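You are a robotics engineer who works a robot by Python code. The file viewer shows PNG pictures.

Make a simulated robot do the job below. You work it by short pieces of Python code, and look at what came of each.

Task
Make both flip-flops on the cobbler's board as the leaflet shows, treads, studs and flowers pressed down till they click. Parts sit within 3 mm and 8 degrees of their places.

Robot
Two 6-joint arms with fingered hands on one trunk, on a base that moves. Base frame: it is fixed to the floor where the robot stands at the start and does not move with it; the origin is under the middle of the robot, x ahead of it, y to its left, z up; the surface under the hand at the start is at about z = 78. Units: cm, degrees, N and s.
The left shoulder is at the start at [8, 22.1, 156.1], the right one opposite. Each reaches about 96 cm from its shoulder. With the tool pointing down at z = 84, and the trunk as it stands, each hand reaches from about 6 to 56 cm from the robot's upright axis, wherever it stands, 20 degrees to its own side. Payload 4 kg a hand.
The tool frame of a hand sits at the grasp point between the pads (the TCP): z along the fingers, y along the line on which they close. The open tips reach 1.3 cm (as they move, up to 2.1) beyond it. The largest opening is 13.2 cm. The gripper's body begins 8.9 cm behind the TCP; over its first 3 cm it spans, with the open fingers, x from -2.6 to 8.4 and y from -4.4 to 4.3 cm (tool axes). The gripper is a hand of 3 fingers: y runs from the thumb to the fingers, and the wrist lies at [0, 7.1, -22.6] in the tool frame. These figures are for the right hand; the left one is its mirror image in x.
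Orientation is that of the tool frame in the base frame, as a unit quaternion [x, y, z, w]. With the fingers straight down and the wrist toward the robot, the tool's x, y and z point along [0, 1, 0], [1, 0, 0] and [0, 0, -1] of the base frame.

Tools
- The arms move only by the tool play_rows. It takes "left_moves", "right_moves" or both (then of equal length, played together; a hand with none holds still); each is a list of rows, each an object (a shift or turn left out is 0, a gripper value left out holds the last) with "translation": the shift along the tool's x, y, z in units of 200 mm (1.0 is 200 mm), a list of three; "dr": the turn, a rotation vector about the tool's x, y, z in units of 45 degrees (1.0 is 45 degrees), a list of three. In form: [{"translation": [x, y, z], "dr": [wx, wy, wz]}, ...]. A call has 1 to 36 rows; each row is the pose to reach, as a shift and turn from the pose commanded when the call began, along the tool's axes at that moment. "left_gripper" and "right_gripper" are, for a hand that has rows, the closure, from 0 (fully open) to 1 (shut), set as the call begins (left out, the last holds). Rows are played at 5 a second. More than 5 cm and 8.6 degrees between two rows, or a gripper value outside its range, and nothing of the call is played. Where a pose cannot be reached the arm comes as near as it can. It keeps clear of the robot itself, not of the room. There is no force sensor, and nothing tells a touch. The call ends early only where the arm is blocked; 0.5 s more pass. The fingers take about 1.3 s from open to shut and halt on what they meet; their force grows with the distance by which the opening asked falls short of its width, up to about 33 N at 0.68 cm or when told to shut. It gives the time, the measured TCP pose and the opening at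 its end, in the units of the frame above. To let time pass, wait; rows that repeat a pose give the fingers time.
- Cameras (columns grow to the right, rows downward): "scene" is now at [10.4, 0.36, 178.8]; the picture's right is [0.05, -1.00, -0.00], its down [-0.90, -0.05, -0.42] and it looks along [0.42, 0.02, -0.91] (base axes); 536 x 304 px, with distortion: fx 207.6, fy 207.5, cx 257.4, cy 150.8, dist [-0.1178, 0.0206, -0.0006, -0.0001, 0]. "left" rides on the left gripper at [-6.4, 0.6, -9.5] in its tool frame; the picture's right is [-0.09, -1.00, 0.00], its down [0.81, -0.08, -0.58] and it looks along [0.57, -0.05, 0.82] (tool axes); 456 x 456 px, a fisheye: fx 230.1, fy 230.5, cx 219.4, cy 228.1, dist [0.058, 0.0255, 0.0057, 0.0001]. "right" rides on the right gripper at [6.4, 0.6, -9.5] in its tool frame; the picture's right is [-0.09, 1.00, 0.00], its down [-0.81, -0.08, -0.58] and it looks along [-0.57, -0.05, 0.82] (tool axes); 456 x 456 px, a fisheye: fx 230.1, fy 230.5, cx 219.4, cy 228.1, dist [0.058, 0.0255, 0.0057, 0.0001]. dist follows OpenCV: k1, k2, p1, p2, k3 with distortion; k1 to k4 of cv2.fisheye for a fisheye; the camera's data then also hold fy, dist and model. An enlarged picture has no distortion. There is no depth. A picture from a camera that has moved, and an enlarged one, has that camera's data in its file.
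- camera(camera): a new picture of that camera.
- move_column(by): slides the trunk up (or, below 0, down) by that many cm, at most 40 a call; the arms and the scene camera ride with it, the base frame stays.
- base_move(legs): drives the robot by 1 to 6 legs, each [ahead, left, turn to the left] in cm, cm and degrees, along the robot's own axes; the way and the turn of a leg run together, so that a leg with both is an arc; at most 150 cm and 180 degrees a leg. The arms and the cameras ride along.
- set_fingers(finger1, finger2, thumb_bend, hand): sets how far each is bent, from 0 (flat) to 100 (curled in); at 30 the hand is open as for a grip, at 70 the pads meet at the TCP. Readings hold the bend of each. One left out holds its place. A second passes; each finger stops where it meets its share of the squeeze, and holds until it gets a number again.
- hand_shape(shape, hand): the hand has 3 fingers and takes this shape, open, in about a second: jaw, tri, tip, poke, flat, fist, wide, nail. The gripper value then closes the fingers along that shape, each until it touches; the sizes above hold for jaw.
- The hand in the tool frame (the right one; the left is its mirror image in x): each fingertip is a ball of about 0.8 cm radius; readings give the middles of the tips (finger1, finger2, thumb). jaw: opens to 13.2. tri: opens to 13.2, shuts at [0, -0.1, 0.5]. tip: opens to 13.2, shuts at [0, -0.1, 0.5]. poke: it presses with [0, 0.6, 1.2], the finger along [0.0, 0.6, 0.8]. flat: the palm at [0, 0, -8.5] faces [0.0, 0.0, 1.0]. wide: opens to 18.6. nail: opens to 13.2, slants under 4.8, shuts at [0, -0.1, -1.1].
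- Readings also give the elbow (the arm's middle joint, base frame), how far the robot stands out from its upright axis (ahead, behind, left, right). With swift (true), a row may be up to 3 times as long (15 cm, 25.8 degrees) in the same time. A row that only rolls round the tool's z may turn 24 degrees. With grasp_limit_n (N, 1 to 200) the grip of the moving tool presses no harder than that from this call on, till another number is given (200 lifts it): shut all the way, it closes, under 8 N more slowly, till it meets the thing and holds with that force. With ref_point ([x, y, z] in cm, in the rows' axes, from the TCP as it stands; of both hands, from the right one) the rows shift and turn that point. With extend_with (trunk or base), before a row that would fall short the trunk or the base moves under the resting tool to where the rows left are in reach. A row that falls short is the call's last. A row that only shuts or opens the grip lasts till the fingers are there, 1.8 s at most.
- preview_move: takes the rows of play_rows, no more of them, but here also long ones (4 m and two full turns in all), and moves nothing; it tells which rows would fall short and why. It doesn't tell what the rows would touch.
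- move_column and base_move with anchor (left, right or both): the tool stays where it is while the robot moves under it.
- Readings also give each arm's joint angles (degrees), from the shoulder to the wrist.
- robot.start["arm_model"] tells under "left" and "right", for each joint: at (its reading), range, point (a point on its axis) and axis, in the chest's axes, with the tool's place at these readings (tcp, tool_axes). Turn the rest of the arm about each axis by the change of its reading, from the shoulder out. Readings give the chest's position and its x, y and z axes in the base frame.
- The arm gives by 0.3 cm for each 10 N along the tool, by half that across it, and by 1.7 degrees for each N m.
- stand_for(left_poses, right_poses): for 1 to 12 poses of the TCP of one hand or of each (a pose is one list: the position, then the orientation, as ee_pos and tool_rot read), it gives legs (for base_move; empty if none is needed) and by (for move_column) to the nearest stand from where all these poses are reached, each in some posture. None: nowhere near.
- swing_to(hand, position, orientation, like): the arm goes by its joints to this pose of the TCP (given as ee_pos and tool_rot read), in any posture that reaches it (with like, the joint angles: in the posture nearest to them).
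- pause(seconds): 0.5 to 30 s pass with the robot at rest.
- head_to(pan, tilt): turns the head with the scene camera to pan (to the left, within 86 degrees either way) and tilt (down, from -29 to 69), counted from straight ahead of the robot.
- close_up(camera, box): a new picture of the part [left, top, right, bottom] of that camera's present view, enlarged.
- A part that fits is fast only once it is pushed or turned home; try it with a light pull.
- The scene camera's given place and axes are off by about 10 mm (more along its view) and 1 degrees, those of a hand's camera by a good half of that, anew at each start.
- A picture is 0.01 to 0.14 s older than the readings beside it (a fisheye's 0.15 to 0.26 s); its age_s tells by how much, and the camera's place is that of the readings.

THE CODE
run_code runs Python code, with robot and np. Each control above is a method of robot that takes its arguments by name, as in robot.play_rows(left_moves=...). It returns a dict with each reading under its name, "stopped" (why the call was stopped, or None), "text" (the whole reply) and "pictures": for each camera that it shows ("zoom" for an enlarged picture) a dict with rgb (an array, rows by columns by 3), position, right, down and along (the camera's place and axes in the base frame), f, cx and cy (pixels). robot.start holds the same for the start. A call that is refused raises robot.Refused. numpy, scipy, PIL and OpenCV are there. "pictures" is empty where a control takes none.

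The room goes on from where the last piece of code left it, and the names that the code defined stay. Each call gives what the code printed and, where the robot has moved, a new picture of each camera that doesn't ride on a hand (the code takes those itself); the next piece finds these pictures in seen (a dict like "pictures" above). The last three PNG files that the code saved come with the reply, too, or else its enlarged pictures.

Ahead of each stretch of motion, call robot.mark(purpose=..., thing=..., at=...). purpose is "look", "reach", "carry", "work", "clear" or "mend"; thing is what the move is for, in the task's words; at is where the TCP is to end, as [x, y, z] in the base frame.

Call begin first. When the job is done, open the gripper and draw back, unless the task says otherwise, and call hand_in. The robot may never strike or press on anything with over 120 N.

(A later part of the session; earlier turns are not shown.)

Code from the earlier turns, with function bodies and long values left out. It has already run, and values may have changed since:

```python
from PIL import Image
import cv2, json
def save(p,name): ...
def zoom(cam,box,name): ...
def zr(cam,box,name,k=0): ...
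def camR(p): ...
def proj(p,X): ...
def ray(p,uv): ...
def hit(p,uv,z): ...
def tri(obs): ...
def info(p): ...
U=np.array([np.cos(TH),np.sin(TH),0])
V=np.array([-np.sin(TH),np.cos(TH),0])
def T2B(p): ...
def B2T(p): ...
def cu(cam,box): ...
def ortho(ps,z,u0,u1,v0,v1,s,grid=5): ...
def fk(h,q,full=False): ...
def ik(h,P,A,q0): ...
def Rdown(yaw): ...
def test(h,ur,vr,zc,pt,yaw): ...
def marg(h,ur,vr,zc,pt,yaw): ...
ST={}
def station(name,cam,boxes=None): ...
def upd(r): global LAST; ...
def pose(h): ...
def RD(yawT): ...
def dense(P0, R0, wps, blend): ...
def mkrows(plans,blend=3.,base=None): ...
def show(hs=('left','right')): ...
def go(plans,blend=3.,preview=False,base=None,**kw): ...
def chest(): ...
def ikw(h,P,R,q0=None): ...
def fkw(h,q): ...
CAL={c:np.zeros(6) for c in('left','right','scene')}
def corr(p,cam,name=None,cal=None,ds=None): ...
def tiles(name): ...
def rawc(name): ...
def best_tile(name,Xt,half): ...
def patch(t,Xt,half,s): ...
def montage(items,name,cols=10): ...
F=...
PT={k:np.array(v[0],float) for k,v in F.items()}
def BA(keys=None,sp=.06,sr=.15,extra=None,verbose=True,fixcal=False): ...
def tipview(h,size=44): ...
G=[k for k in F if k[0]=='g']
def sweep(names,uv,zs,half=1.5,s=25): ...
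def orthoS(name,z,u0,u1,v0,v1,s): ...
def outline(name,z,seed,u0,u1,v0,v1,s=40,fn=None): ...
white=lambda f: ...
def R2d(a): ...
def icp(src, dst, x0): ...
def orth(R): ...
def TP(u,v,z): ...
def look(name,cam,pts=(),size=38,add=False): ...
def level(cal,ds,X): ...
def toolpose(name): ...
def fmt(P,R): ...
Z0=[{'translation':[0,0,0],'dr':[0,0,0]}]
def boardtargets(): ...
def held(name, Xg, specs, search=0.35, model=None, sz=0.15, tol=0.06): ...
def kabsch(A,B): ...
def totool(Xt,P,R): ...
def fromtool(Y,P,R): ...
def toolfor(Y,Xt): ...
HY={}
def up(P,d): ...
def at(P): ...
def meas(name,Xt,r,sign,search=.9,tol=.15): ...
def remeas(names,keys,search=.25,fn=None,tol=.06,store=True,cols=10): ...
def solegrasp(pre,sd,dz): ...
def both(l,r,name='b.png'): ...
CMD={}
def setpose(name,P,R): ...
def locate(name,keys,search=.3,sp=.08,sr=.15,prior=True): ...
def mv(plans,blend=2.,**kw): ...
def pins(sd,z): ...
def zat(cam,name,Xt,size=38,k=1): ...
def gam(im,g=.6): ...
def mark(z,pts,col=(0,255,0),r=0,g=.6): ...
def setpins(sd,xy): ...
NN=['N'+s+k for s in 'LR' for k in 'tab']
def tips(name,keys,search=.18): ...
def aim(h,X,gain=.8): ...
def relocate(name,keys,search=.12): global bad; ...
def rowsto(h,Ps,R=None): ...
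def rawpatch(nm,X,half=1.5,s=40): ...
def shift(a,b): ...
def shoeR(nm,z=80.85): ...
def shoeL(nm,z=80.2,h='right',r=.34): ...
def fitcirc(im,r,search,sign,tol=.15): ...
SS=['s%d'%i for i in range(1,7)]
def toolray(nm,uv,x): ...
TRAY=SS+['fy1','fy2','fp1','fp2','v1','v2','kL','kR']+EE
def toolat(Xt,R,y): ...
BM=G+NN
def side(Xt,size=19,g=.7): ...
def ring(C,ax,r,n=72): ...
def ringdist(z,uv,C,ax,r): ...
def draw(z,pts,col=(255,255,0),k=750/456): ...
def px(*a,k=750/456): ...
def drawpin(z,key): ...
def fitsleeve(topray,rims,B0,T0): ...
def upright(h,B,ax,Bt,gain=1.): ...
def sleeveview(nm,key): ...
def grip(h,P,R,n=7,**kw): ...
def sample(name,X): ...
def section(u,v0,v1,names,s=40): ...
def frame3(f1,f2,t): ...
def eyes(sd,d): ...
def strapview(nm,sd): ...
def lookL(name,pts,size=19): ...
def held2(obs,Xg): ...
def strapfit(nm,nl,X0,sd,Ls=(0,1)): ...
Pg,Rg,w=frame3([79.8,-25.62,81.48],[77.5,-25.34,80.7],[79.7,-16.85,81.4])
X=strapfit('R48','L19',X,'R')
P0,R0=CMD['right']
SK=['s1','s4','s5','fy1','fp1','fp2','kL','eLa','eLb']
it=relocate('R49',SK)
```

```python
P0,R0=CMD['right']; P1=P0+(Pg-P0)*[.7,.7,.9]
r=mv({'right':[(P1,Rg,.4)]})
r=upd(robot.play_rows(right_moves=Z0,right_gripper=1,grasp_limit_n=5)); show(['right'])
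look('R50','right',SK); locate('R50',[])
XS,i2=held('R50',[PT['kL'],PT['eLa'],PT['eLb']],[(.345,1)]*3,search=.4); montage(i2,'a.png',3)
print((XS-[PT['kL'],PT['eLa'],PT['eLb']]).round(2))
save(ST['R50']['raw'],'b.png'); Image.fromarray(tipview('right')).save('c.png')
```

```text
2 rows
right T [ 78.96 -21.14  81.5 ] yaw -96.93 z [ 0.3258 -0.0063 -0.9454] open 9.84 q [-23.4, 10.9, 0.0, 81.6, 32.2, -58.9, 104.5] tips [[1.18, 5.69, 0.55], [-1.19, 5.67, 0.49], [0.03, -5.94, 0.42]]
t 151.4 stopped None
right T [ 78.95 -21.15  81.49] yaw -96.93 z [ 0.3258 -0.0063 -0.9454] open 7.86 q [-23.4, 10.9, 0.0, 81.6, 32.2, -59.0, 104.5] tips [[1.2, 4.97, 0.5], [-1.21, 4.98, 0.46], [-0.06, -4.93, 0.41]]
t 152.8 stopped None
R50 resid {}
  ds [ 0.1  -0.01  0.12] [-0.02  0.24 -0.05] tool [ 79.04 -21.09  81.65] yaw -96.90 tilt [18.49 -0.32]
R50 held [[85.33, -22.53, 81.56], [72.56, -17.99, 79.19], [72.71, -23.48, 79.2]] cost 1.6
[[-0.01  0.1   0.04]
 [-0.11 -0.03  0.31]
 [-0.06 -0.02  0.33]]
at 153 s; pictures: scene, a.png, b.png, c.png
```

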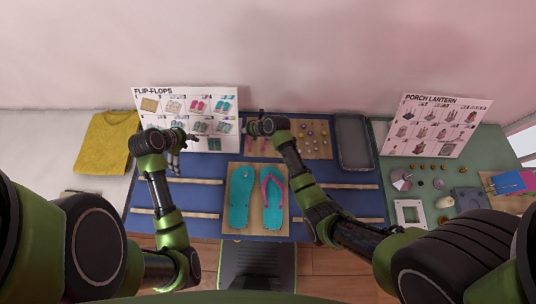

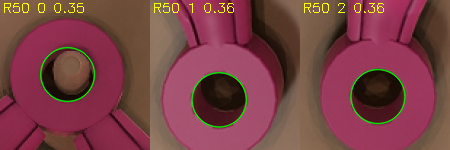

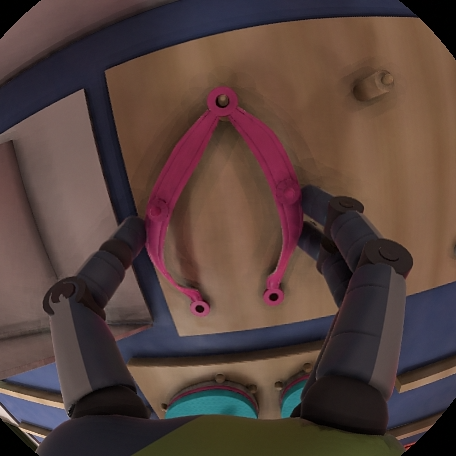

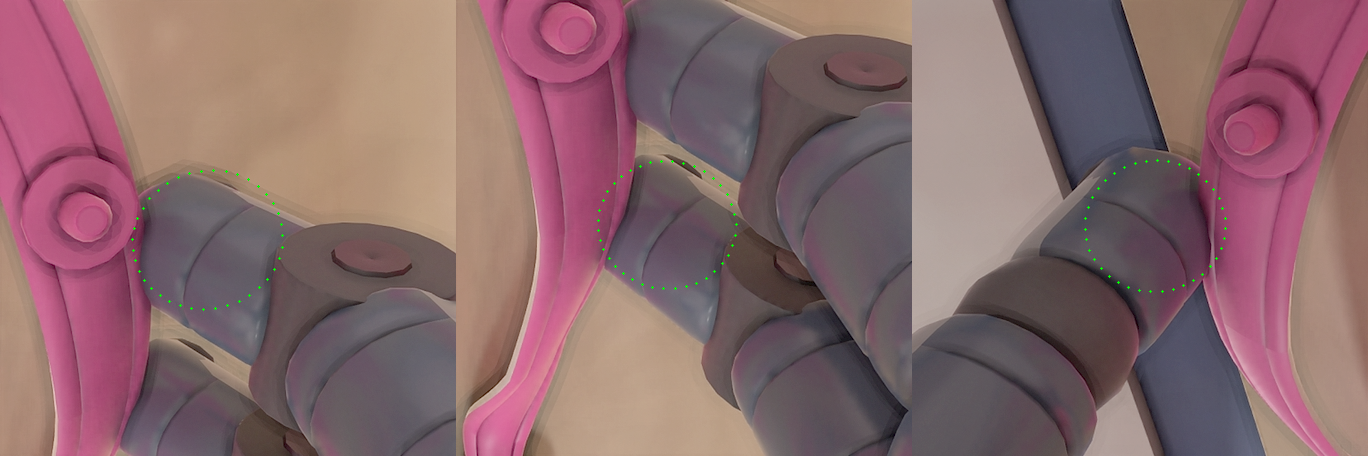

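```python
HY['right']=totool(XS,*CMD['right'])
Pr,Rr=toolfor(HY['right'],eyes('L',1.9)); print(fmt(Pr,Rr)); print((fromtool(HY['right'],Pr,Rr)-eyes('L',1.9)).round(2))
P0,R0=CMD['right']
plan={'right':[(up(P0,1.5),R0,.8),(up(P0,7)-V*1.2,R0,2.2),(up(P0,7.3)-V*.8-U*13,R0,4.),(up(Pr,3.0)+U*3,Rr,4.),(up(Pr,1.1),Rr,1.5),(Pr,Rr,.6)]}
r=mv(plan,preview=True,blend=2)
robot.mark(purpose='carry',thing='left strap',at=at(up(Pr,-1.8)))
if 'every row' in r['text']:
    r=mv(plan,blend=2)
    BM=['g1','g2','g3','g4','g5','g7','g9','g10']+NN+['ERt','ERa','ERb']
    XS=strapview('R51','L')
```

```text
[ 53.58 -15.52  85.69] yaw -97.26 tilt [19.63 -0.24]
[[-0.02  0.   -0.01]
 [ 0.01 -0.01  0.  ]
 [ 0.01  0.01  0.  ]]
17 rows; every row is in reach
right fingertips at the last pose, as now bent (base frame): [[57.9, 3.0, 85.2], [55.7, 2.4, 84.4], [54.0, 12.0, 85.4]]
17 rows
right T [ 53.41 -15.42  85.36] yaw -97.52 z [ 0.3406 -0.0044 -0.9402] open 7.85 q [-56.4, -15.5, 0.0, 115.9, 5.0, -54.5, 145.2] tips [[1.17, 4.77, 0.49], [-1.19, 4.74, 0.54], [-0.06, -4.93, 0.41]]
t 156.8 stopped None
R51 resid {'g4': 0.041, 'NLt': 0.041, 'NRt': 0.03, 'NRb': 0.01, 'ERt': 0.016, 'ERb': 0.015}
  ds [ 0.03  0.01 -0.11] [-0.06  0.25 -0.07] tool [ 53.48 -15.43  85.48] yaw -97.48 tilt [19.27 -0.21]
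R51 resid {'g4': 0.029, 'NLt': 0.033, 'NRt': 0.024, 'NRb': 0.005, 'ERt': 0.017, 'ERb': 0.008} tool [ 53.5  -15.44  85.45] yaw -97.55 tilt [19.15 -0.25]
R51 held [[59.76, -16.9, 85.4], [47.03, -12.25, 82.98], [47.13, -17.74, 83.0]] cost 0.1
err [[-0.13, 0.1, 1.57], [-0.13, 0.1, 1.78], [-0.14, 0.12, 1.8]]
at 157 s; pictures: scene, a.png, c.png, b.png
```

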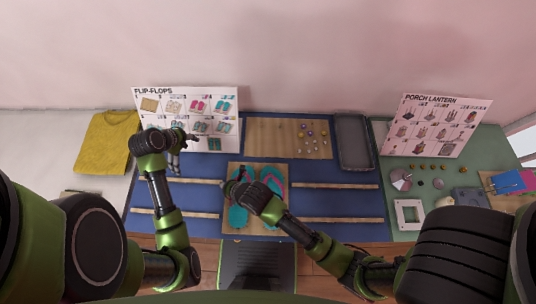

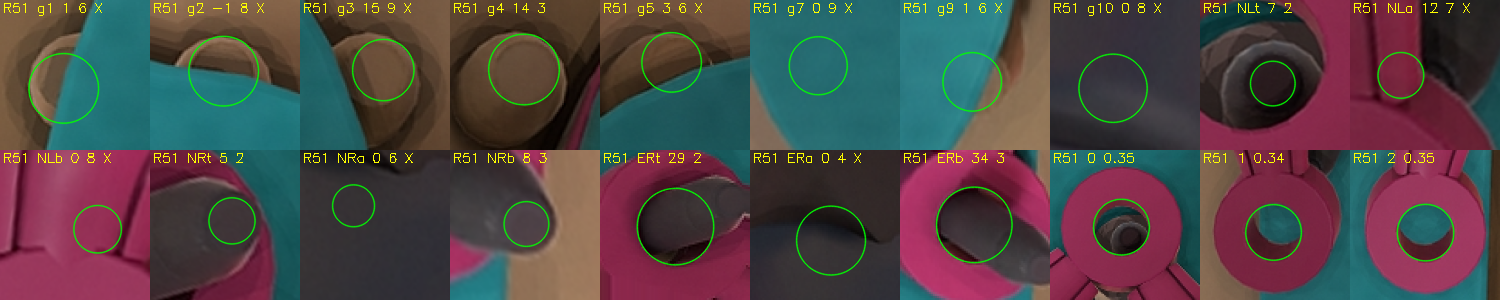

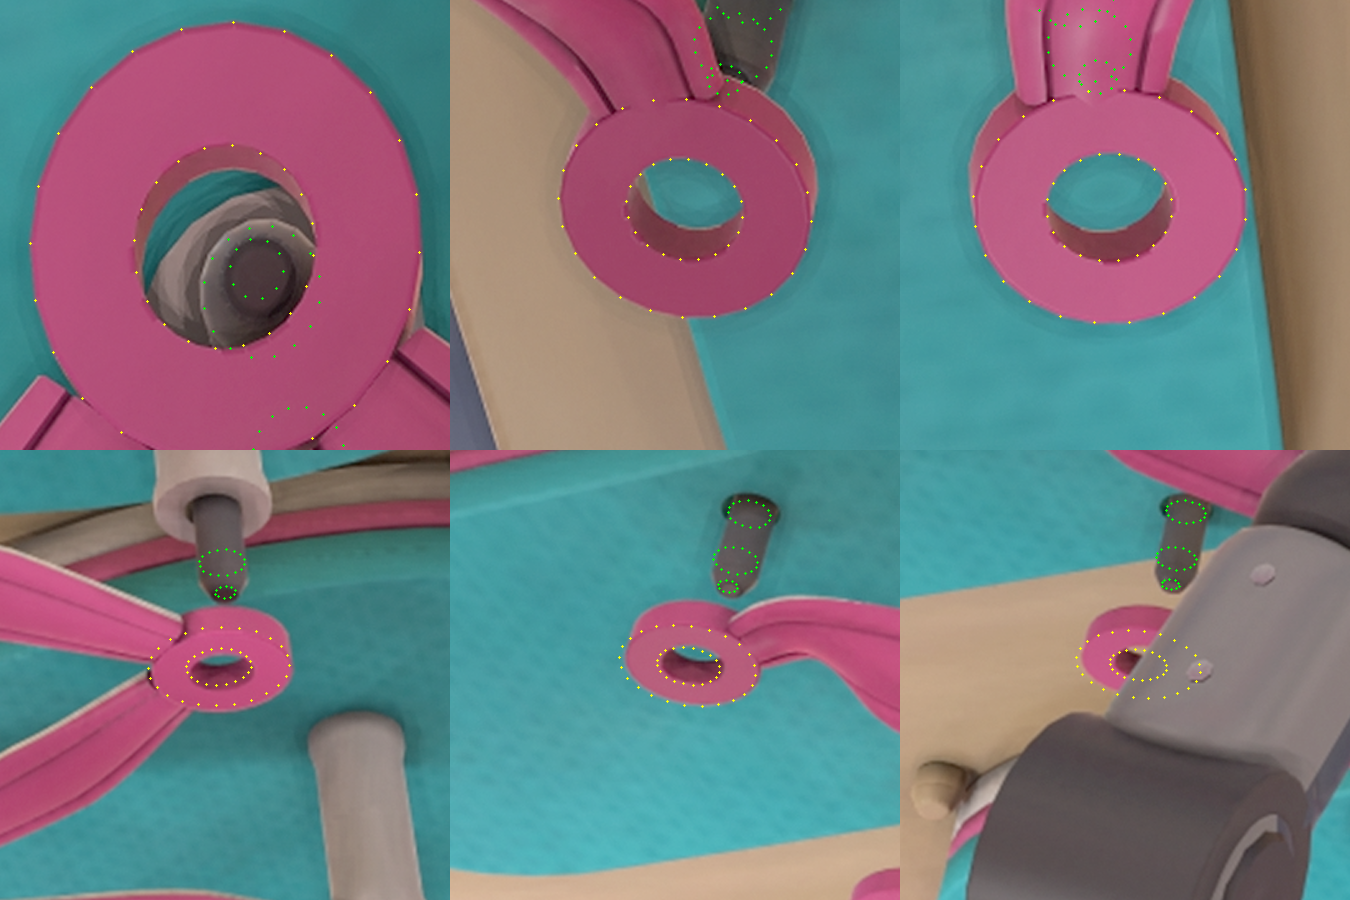

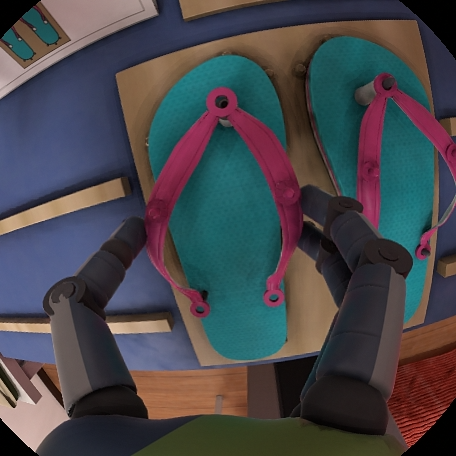

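```python
XS2=XS+[.03,.02,0]
HY['right']=totool(XS2,*CMD['right'])
P1,R1=aim('right',eyes('L',1.35),.85); P2,_=aim('right',eyes('L',.1),.85); print(fmt(P1,R1))
r=mv({'right':[(P1,R1,.25),(P2,R1,.3)]},blend=.05)
XS=strapview('R52','L')
```

```text
[ 53.56 -15.55  85.12] yaw -97.40 tilt [20.1  -0.03]
8 rows
right T [ 53.49 -15.58  83.89] yaw -97.54 z [ 0.3534 -0.0022 -0.9355] open 7.85 q [-56.5, -16.0, 0.0, 113.5, 4.5, -51.0, 144.8] tips [[1.17, 4.77, 0.49], [-1.19, 4.74, 0.54], [-0.06, -4.93, 0.41]]
t 158.8 stopped None
R52 resid {'g4': 0.013, 'NLt': 0.028, 'NLa': 0.011, 'NLb': 0.016, 'NRt': 0.028, 'NRb': 0.008, 'ERt': 0.018, 'ERb': 0.026}
  ds [0.02 0.12 0.29] [-0.11  0.15 -0.1 ] tool [ 53.66 -15.52  84.04] yaw -97.57 tilt [20.16 -0.31]
R52 resid {'g4': 0.017, 'NLt': 0.024, 'NLa': 0.008, 'NLb': 0.017, 'NRt': 0.032, 'NRb': 0.01, 'ERt': 0.016, 'ERb': 0.025} tool [ 53.66 -15.52  84.04] yaw -97.58 tilt [20.15 -0.34]
R52 held [[59.89, -17.0, 84.23], [47.24, -12.34, 81.43], [47.34, -17.83, 81.47]] cost 0.3
err [[-0.0, 0.0, 0.4], [0.08, 0.01, 0.23], [0.06, 0.03, 0.27]]
at 159 s; pictures: scene, a.png, c.png, b.png
```

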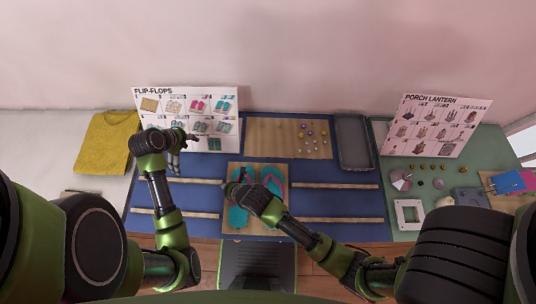

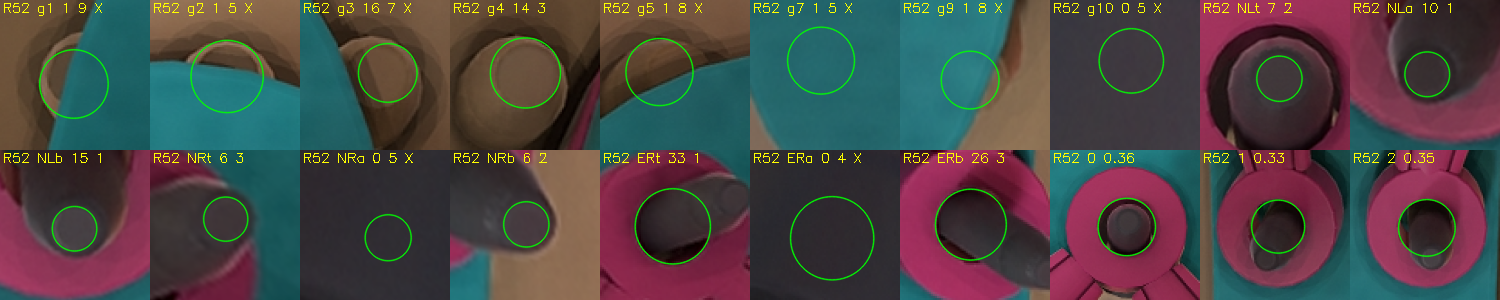

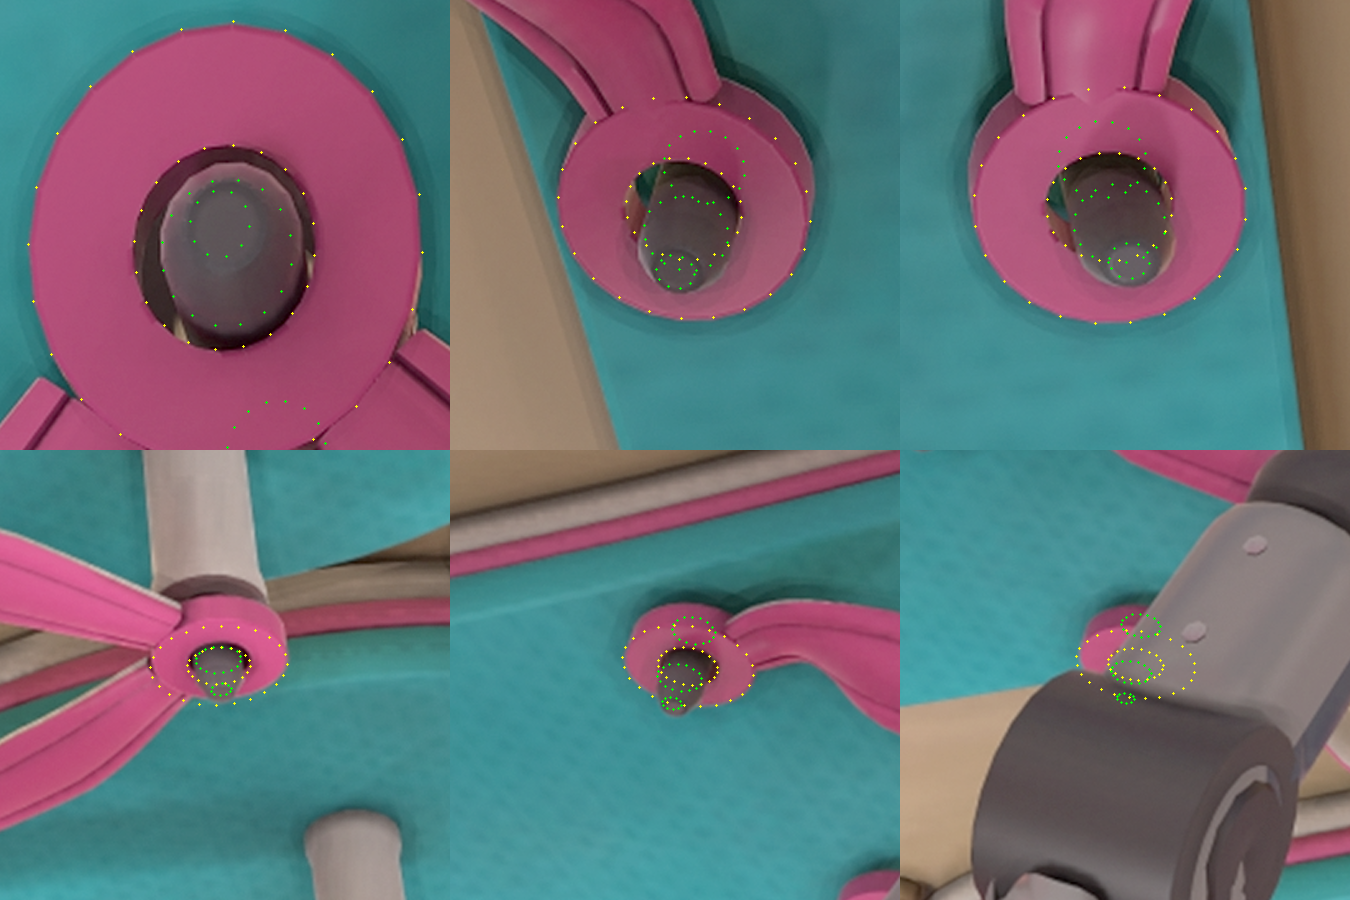

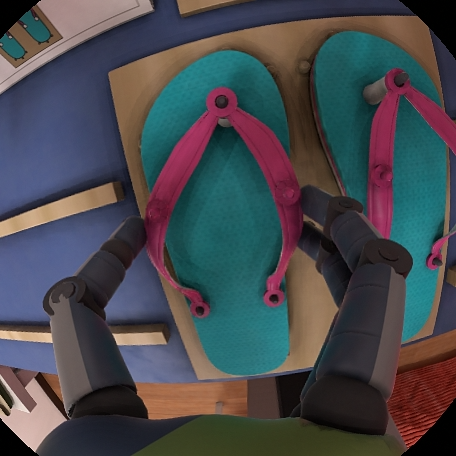

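```python
print(BM); print(TRAY); print(G,NN,SS)
print({k:(np.round(PT[k],2).tolist(),F.get(k)) for k in PT if k[0] in 'sfNE'})
print(CAL)
a=robot.camera(camera='right')['pictures']['right']; b=robot.camera(camera='left')['pictures']['left']; c=robot.camera(camera='scene')['pictures']['scene']
Image.fromarray(np.hstack([gam(a['rgb'],.8),gam(b['rgb'],.8)])).resize((1824,912),Image.BICUBIC).save('a.png')
Image.fromarray(gam(c['rgb'],.9)).resize((1072,608),Image.BICUBIC).save('b.png')
show()
```

```text
['g1', 'g2', 'g3', 'g4', 'g5', 'g7', 'g9', 'g10', 'NLt', 'NLa', 'NLb', 'NRt', 'NRa', 'NRb', 'ERt', 'ERa', 'ERb']
['s1', 's2', 's3', 's4', 's5', 's6', 'fy1', 'fy2', 'fp1', 'fp2', 'kL', 'kR', 'eLa', 'eLb', 'eRa', 'eRb']
['g1', 'g2', 'g3', 'g4', 'g5', 'g6', 'g7', 'g8', 'g9', 'g10', 'g11', 'g12'] ['NLt', 'NLa', 'NLb', 'NRt', 'NRa', 'NRb'] ['s1', 's2', 's3', 's4', 's5', 's6']
{'s1': ([72.84, -40.23, 79.44], ([73.1, -40.7, 77.5], 0.72, -1)), 's2': ([72.84, -44.5, 79.45], ([73.2, -45.1, 77.5], 0.72, -1)), 's3': ([74.15, -47.74, 79.44], ([74.5, -48.5, 77.5], 0.72, -1)), 's4': ([76.71, -43.81, 79.45], ([77.2, -44.4, 77.5], 0.72, -1)), 's5': ([77.85, -47.57, 79.43], ([78.4, -48.3, 77.5], 0.72, -1)), 's6': ([77.59, -52.21, 79.44], ([78.1, -53.1, 77.5], 0.72, -1)), 'NLt': ([59.89, -17.0, 84.51], (None, 0.11, -1)), 'NLa': ([47.16, -12.35, 81.9], (None, 0.11, -1)), 'NLb': ([47.27, -17.86, 81.9], (None, 0.11, -1)), 'NRt': ([59.85, -26.73, 84.53], (None, 0.11, -1)), 'NRa': ([47.23, -25.86, 81.92], (None, 0.11, -1)), 'NRb': ([47.11, -31.37, 81.92], (None, 0.11, -1)), 'fy1': ([81.0, -41.36, 79.7], (None, 0.455, -1)), 'fy2': ([82.5, -52.23, 79.7], (None, 0.455, -1)), 'fp1': ([85.79, -42.73, 79.7], (None, 0.455, -1)), 'fp2': ([83.84, -48.16, 79.7], (None, 0.455, -1)), 'ERt': ([59.84, -26.82, 83.78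], (None, 0.345, 1)), 'ERa': ([47.21, -25.91, 81.2], (None, 0.345, 1)), 'ERb': ([47.07, -31.42, 81.21], (None, 0.345, 1))}
{'left': array([-0.06711181,  0.18818188, -0.3180712 ,  0.00884858,  0.0020456 ,
        0.0007621 ]), 'right': array([ 0.08778317, -0.38760382, -0.50925431, -0.00493739, -0.01233041,
       -0.00328205]), 'scene': array([ 3.04996222e-01, -1.08644727e+00,  1.42461303e+00, -1.05126151e-03,
       -2.44363476e-03,  4.05141926e-03])}
left T [62.84  5.13 92.21] yaw 157.92 z [ 3.0e-04  4.5e-03 -1.0e+00] open 13.08 q [19.2, -12.3, 0.0, 127.7, 24.7, -83.5, 143.5] tips [[-1.15, 7.38, 0.53], [1.16, 7.35, 0.47], [0.01, -7.44, 0.41]]
right T [ 53.49 -15.58  83.89] yaw -97.54 z [ 0.3534 -0.0022 -0.9355] open 7.85 q [-56.5, -16.0, 0.0, 113.5, 4.5, -51.0, 144.8] tips [[1.17, 4.77, 0.49], [-1.19, 4.74, 0.54], [-0.06, -4.93, 0.41]]
t 158.8 stopped None
at 159 s; pictures: a.png, b.png
```

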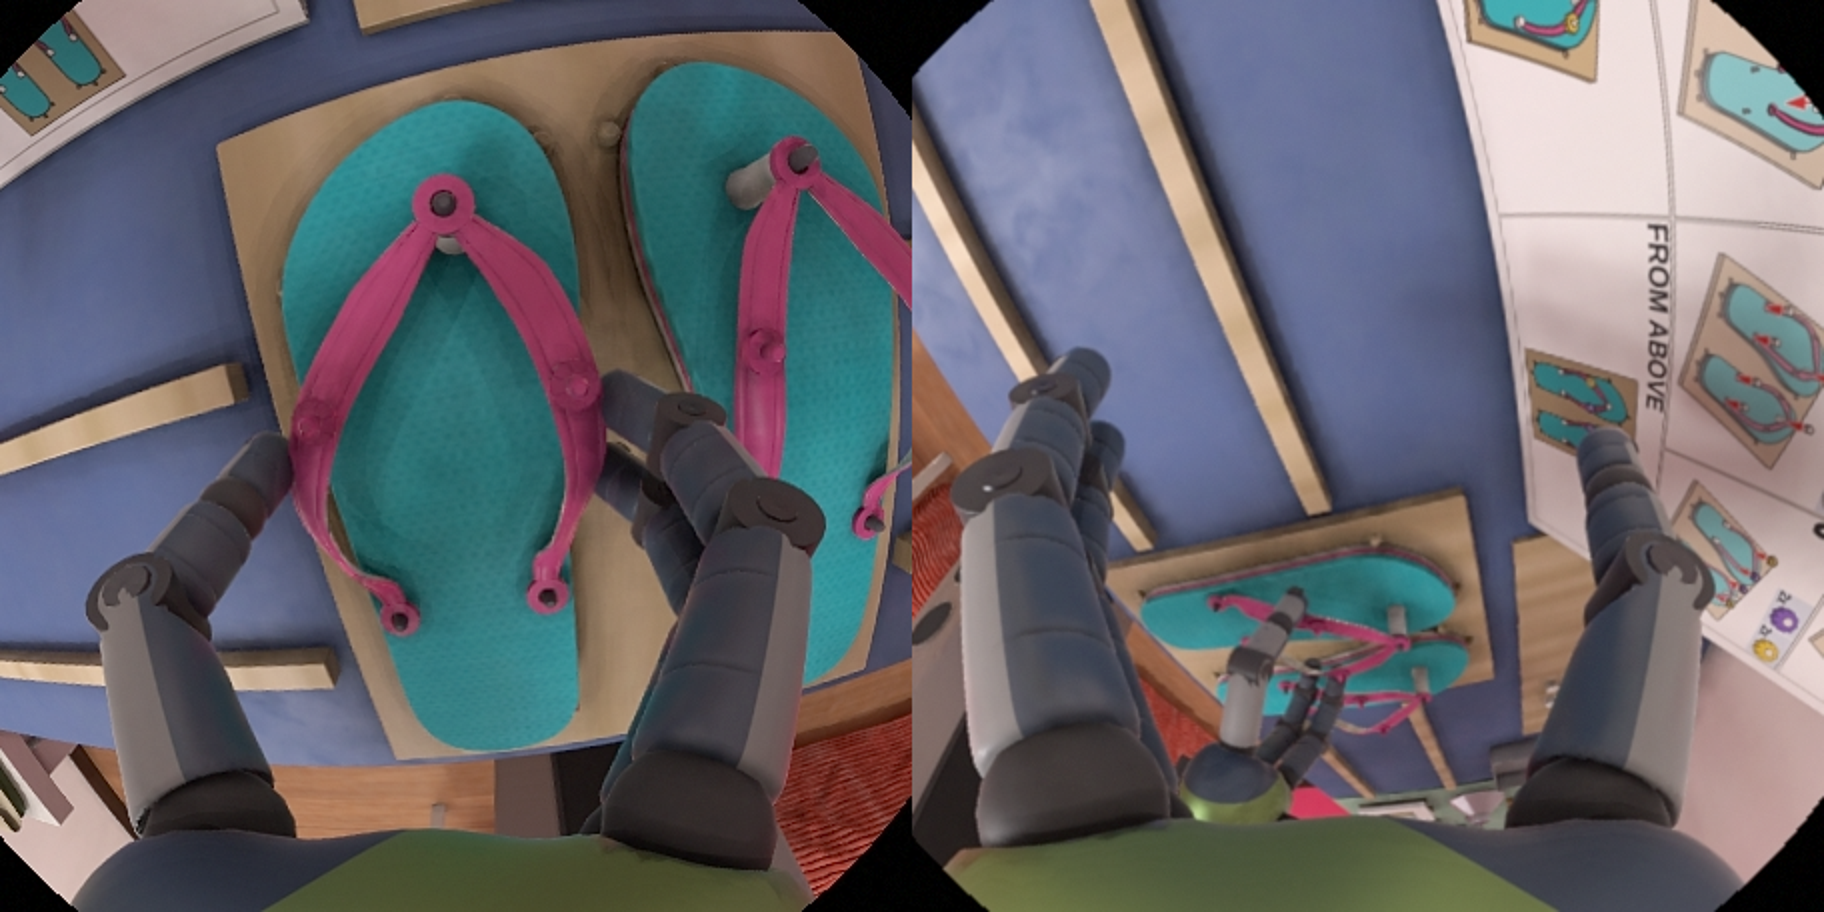

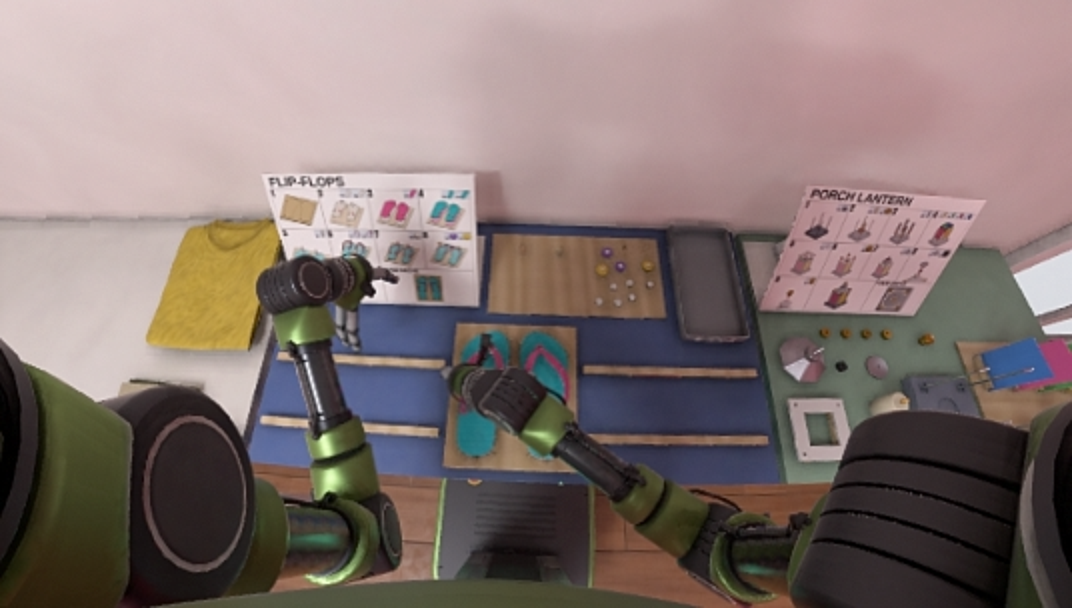

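```python
robot.mark(purpose='clear',thing='left strap',at=at(CMD['right'][0]))
r=upd(robot.play_rows(right_moves=Z0,right_gripper=.25)); show(['right'])
E=eyes('L',0); print(E)
look('R53','right',BM+list(E))
its=locate('R53',BM)
X,i2=held('R53',E,[(.345,1)]*3,search=.25)
montage(its+i2,'a.png',8)
both('b.png') if False else None
z1=side(np.array([54,-15,83]),size=50); z2=zat('right','R53',np.array([54,-15,83]),size=130)
Image.fromarray(np.hstack([gam(z1['rgb'],.8),gam(z2['rgb'],.8)])).resize((1600,800),Image.BICUBIC).save('b.png')
```

```text
right T [ 53.48 -15.59  83.88] yaw -97.54 z [ 0.3534 -0.0022 -0.9355] open 9.68 q [-56.5, -16.0, 0.0, 113.5, 4.5, -51.0, 144.8] tips [[1.25, 5.71, 0.58], [-1.19, 5.65, 0.47], [-0.05, -5.93, 0.43]]
t 159.9 stopped None
[[ 59.89345016 -17.00229003  83.83      ]
 [ 47.1625053  -12.35273359  81.2       ]
 [ 47.27404454 -17.86497637  81.2       ]]
R53 resid {'g4': 0.017, 'NLt': 0.024, 'NLa': 0.007, 'NLb': 0.018, 'NRt': 0.026, 'NRb': 0.005, 'ERt': 0.02, 'ERb': 0.006}
  ds [0.03 0.06 0.14] [-0.11  0.12 -0.14] tool [ 53.64 -15.59  83.88] yaw -97.60 tilt [20.2  -0.33]
R53 held [[59.87, -17.08, 83.92], [47.18, -12.41, 81.12], [47.28, -17.92, 81.15]] cost 0.1
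at 160 s; pictures: scene, a.png, b.png
```

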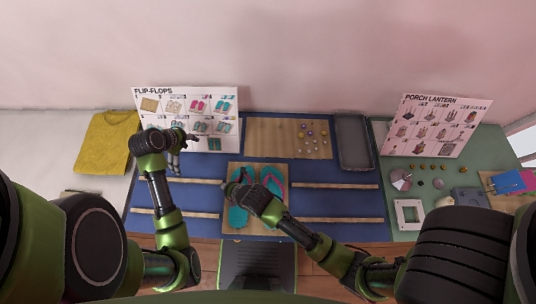

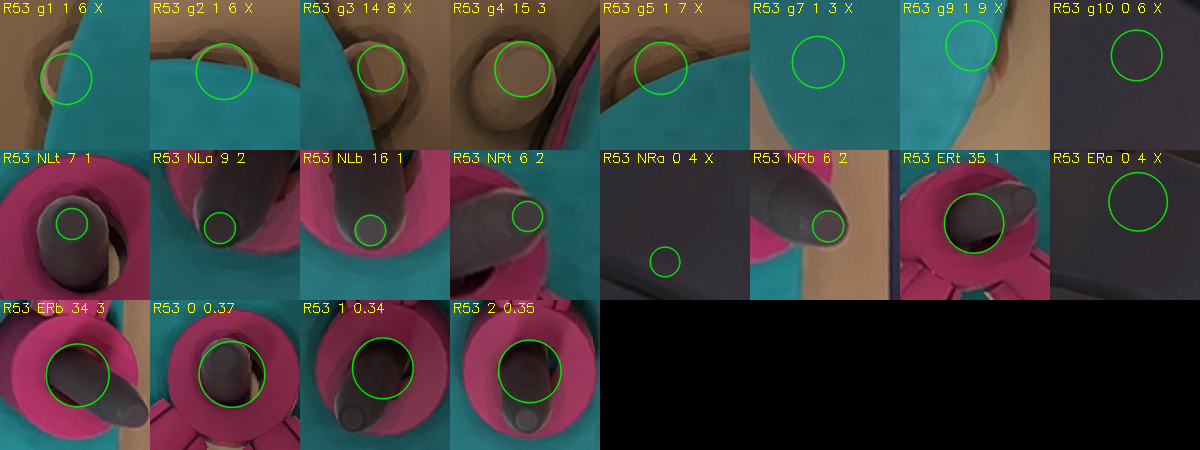

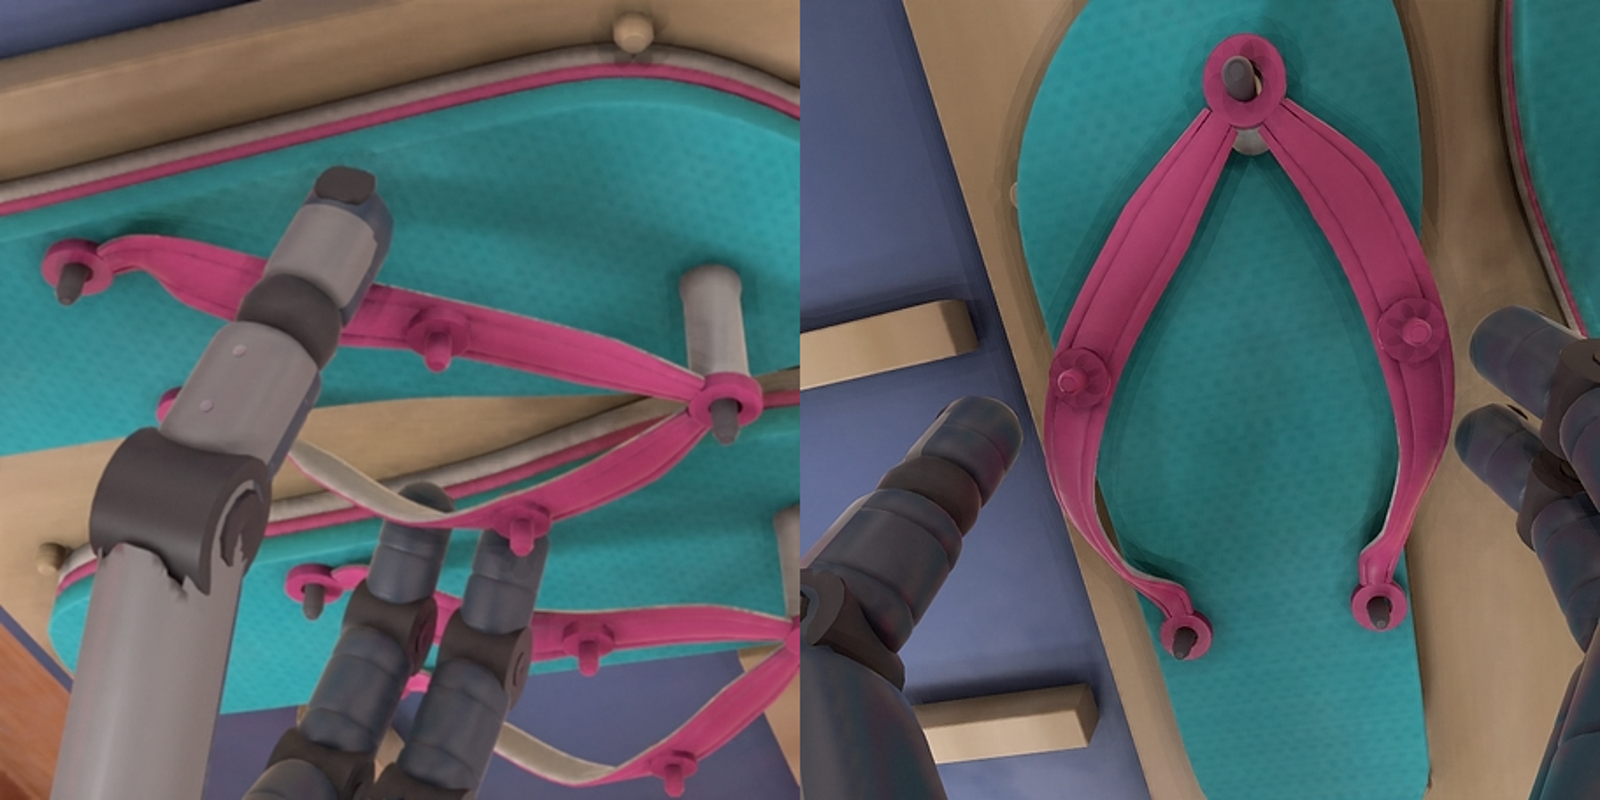

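```python
for k,e,z in zip('tab',X,(83.8,81.2,81.2)):
    m=meas('R53',np.array([e[0],e[1],z]),.345,1,search=.2,tol=.06); PT['EL'+k]=m['X']; F['EL'+k]=(None,.345,1); print(k,m['X'].round(2))
    if 'EL'+k not in BM: BM.append('EL'+k)
TRAY=[k for k in TRAY if k[0] in 'sf']
guess={'QLo':(55.1,-12.5,84.9),'QLi':(55.2,-19.2,84.9),'QRi':(55.2,-24.6,84.9),'QRo':(55.1,-31.3,84.9)}
lookL('L20',['NLt','NLa','NRa','ELt'])
Z={}
for k,g in guess.items():
    Z['R',k]=zat('right','R53',np.array(g)-[0,0,.4],size=22); Z['L',k]=zat('left','L20',np.array(g)-[0,0,.4],size=19)
its=[(c+k,gam(Z[c,k]['rgb'],.8)) for c in 'RL' for k in guess]
montage(its,'a.png',4); print(Z['R','QLo']['rgb'].shape)
```

```text
t [ 59.91 -17.08  83.8 ]
a [ 47.24 -12.45  81.2 ]
b [ 47.31 -17.92  81.2 ]
L20 ds [-0.   -0.02  0.03] [ 0.01 -0.01 -0.02]
(456, 456, 3)
at 160 s; pictures: a.png
```

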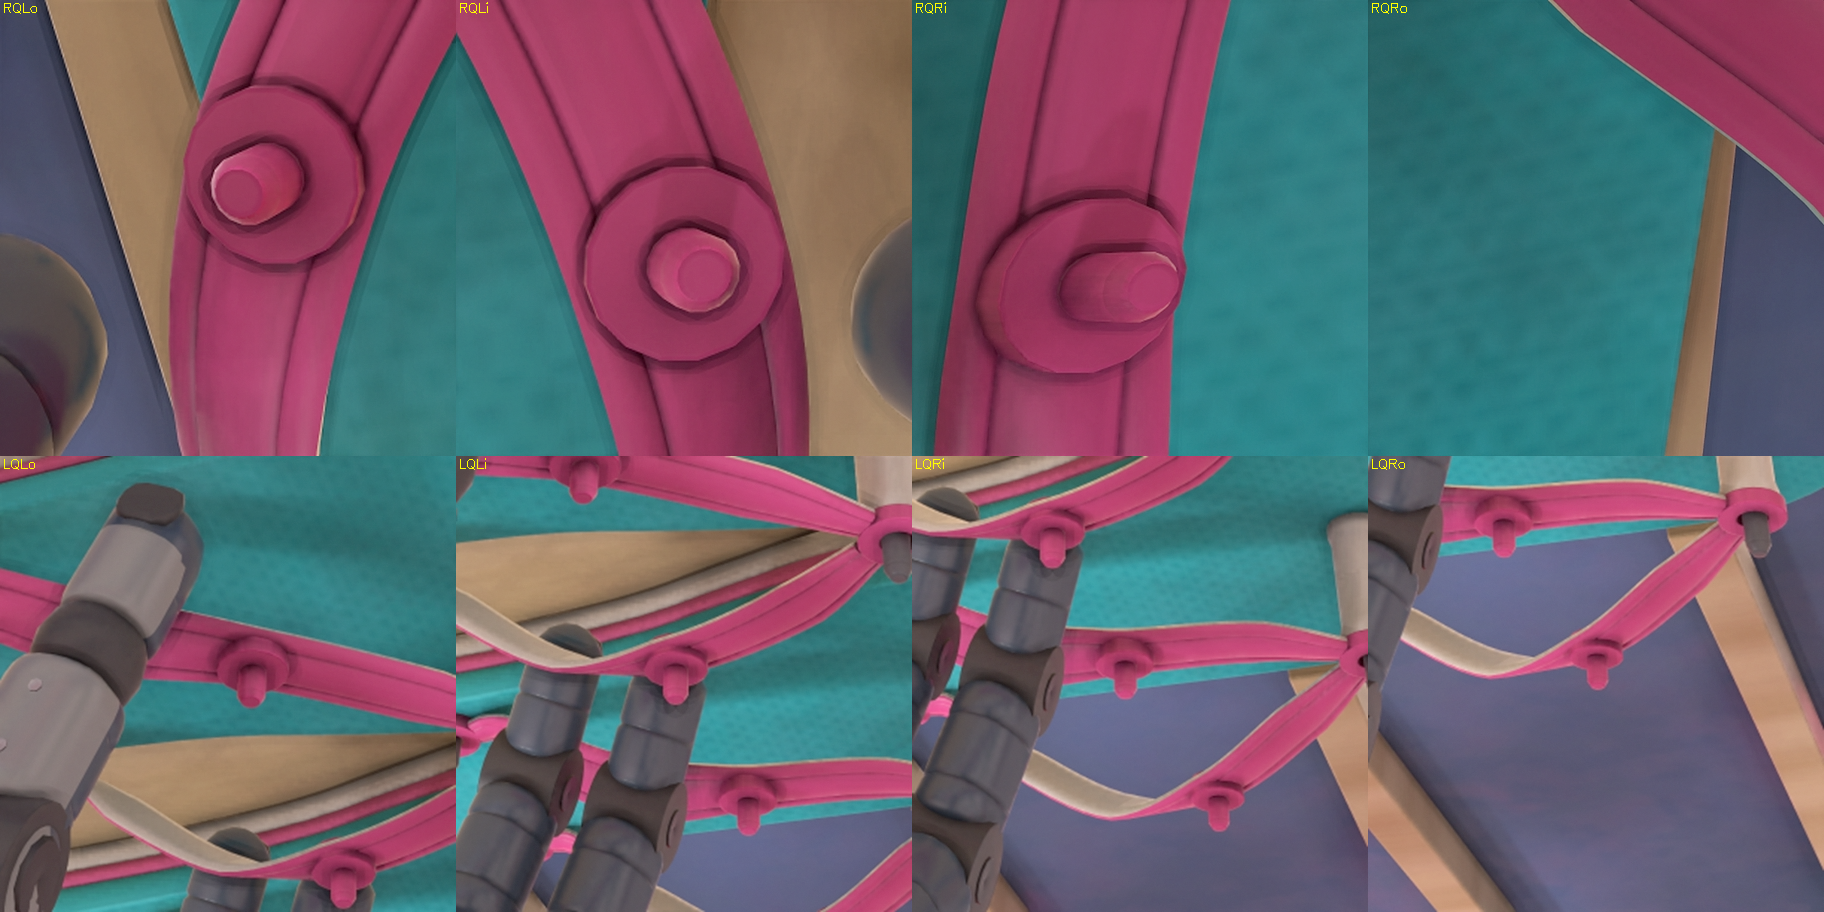

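```python
pr={'QLo':((237,192),(251,242)),'QLi':((248,273),(220,242)),'QRi':((240,285),(214,237))}
for k,(a,b) in pr.items():
    X,e=tri([(Z['R',k],a),(Z['L',k],b)]); print(k,B2T(X).round(2),np.round(e,3)); PT[k]=B2T(X); F[k]=(None,.15,-1)
def onz(p,uv,z):
    d=ray(p,uv); return B2T(p['position']+d*(z-p['position'][2])/d[2])
zq=np.mean([PT[k][2] for k in pr]); PT['QRo']=onz(Z['L','QRo'],(229,228),zq); F['QRo']=(None,.15,-1); print(PT['QRo'].round(2))
for k,uv,uvl in (('QLo',(272,175),(252,212)),('QLi',(228,264),(220,210)),('QRi',(181,285),(213,207))):
    X,e=tri([(Z['R',k],uv),(Z['L',k],uvl)]); print(k,'pad',B2T(X).round(2),np.round(e,3))
```

```text
QLo [ 55.39 -12.73  84.8 ] [0.011 0.011]
QLi [ 54.99 -19.27  84.83] [0.016 0.016]
QRi [ 54.92 -24.58  84.83] [0.023 0.023]
[ 55.27 -31.13  84.82]
QLo pad [ 55.37 -12.74  84.2 ] [0. 0.]
QLi pad [ 54.98 -19.28  84.2 ] [0.017 0.017]
QRi pad [ 54.91 -24.61  84.21] [0.019 0.019]
at 160 s; pictures: none, as the robot has not moved
```

```python
its=[]
for k in ['s1','fy1']:
    c=[]
    for nm,s in ST.items():
        for i,t in enumerate(s['tiles']):
            z=corr(t,s['cam'],nm); X=T2B(PT[k]); d=X-z['position']
            if d@z['along']<=0: continue
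            uv=proj(z,X); H,W=z['rgb'].shape[:2]; sc=z['f']/np.linalg.norm(d); m=(1.1 if k=='s1' else 1.6)*sc
            if m<uv[0]<W-m and m<uv[1]<H-m: c.append((sc,nm,i,np.degrees(np.arcsin(-d[2]/np.linalg.norm(d))),uv,z))
    c.sort(key=lambda x:-x[0]); seenn=set()
    print(k,[(round(x[0]),x[1],round(x[3])) for x in c][:30])
    for sc,nm,i,el,uv,z in c:
        if nm in seenn: continue
        seenn.add(nm); m=(1.3 if k=='s1' else 1.9)*sc
        M=np.array([[150/m,0,150-uv[0]*150/m],[0,150/m,150-(uv[1])*150/m]])
        its.append(('%s %s el%d'%(k,nm,el),gam(cv2.warpAffine(z['rgb'],M,(300,300),flags=cv2.INTER_CUBIC),.8)))
        if len(seenn)==12: break
montage(its,'a.png',6)
zl=zat('left','L20',np.array([73,-41,79.]),size=19); Image.fromarray(gam(zl['rgb'],.8)).resize((912,912),Image.BICUBIC).save('b.png')
```

```text
s1 [(62, 'R45', 49), (62, 'R44', 49), (58, 'R43', 56), (46, 'R33', 36), (45, 'R33', 36), (43, 'R34', 27), (43, 'R35', 27), (40, 'R34', 27), (40, 'R34', 27), (40, 'R35', 27), (40, 'R35', 27), (38, 'R39', 24), (38, 'R40', 24), (36, 'R39', 24), (36, 'R40', 24), (35, 'R39', 24), (35, 'R39', 24), (35, 'R40', 24), (35, 'R40', 24), (34, 'R43', 56), (29, 'R32', 60), (29, 'R31', 59), (13, 'S4', 63), (13, 'S4', 63), (12, 'S4', 63), (12, 'L17', 24), (11, 'S2', 66), (11, 'S2', 66), (11, 'S2', 66), (11, 'S2', 66)]
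fy1 [(64, 'R33', 45), (63, 'R34', 36), (63, 'R35', 36), (60, 'R44', 56), (60, 'R45', 56), (56, 'R43', 62), (51, 'R40', 30), (51, 'R39', 30), (37, 'R43', 62), (21, 'R32', 70), (21, 'R31', 70), (12, 'S4', 58), (12, 'S4', 58), (11, 'S2', 62), (11, 'S2', 62), (10, 'S0', 51), (10, 'S1', 51), (8, 'L17', 22), (7, 'L17', 22), (7, 'R0', 44), (5, 'L17', 22)]
at 160 s; pictures: a.png, b.png
```

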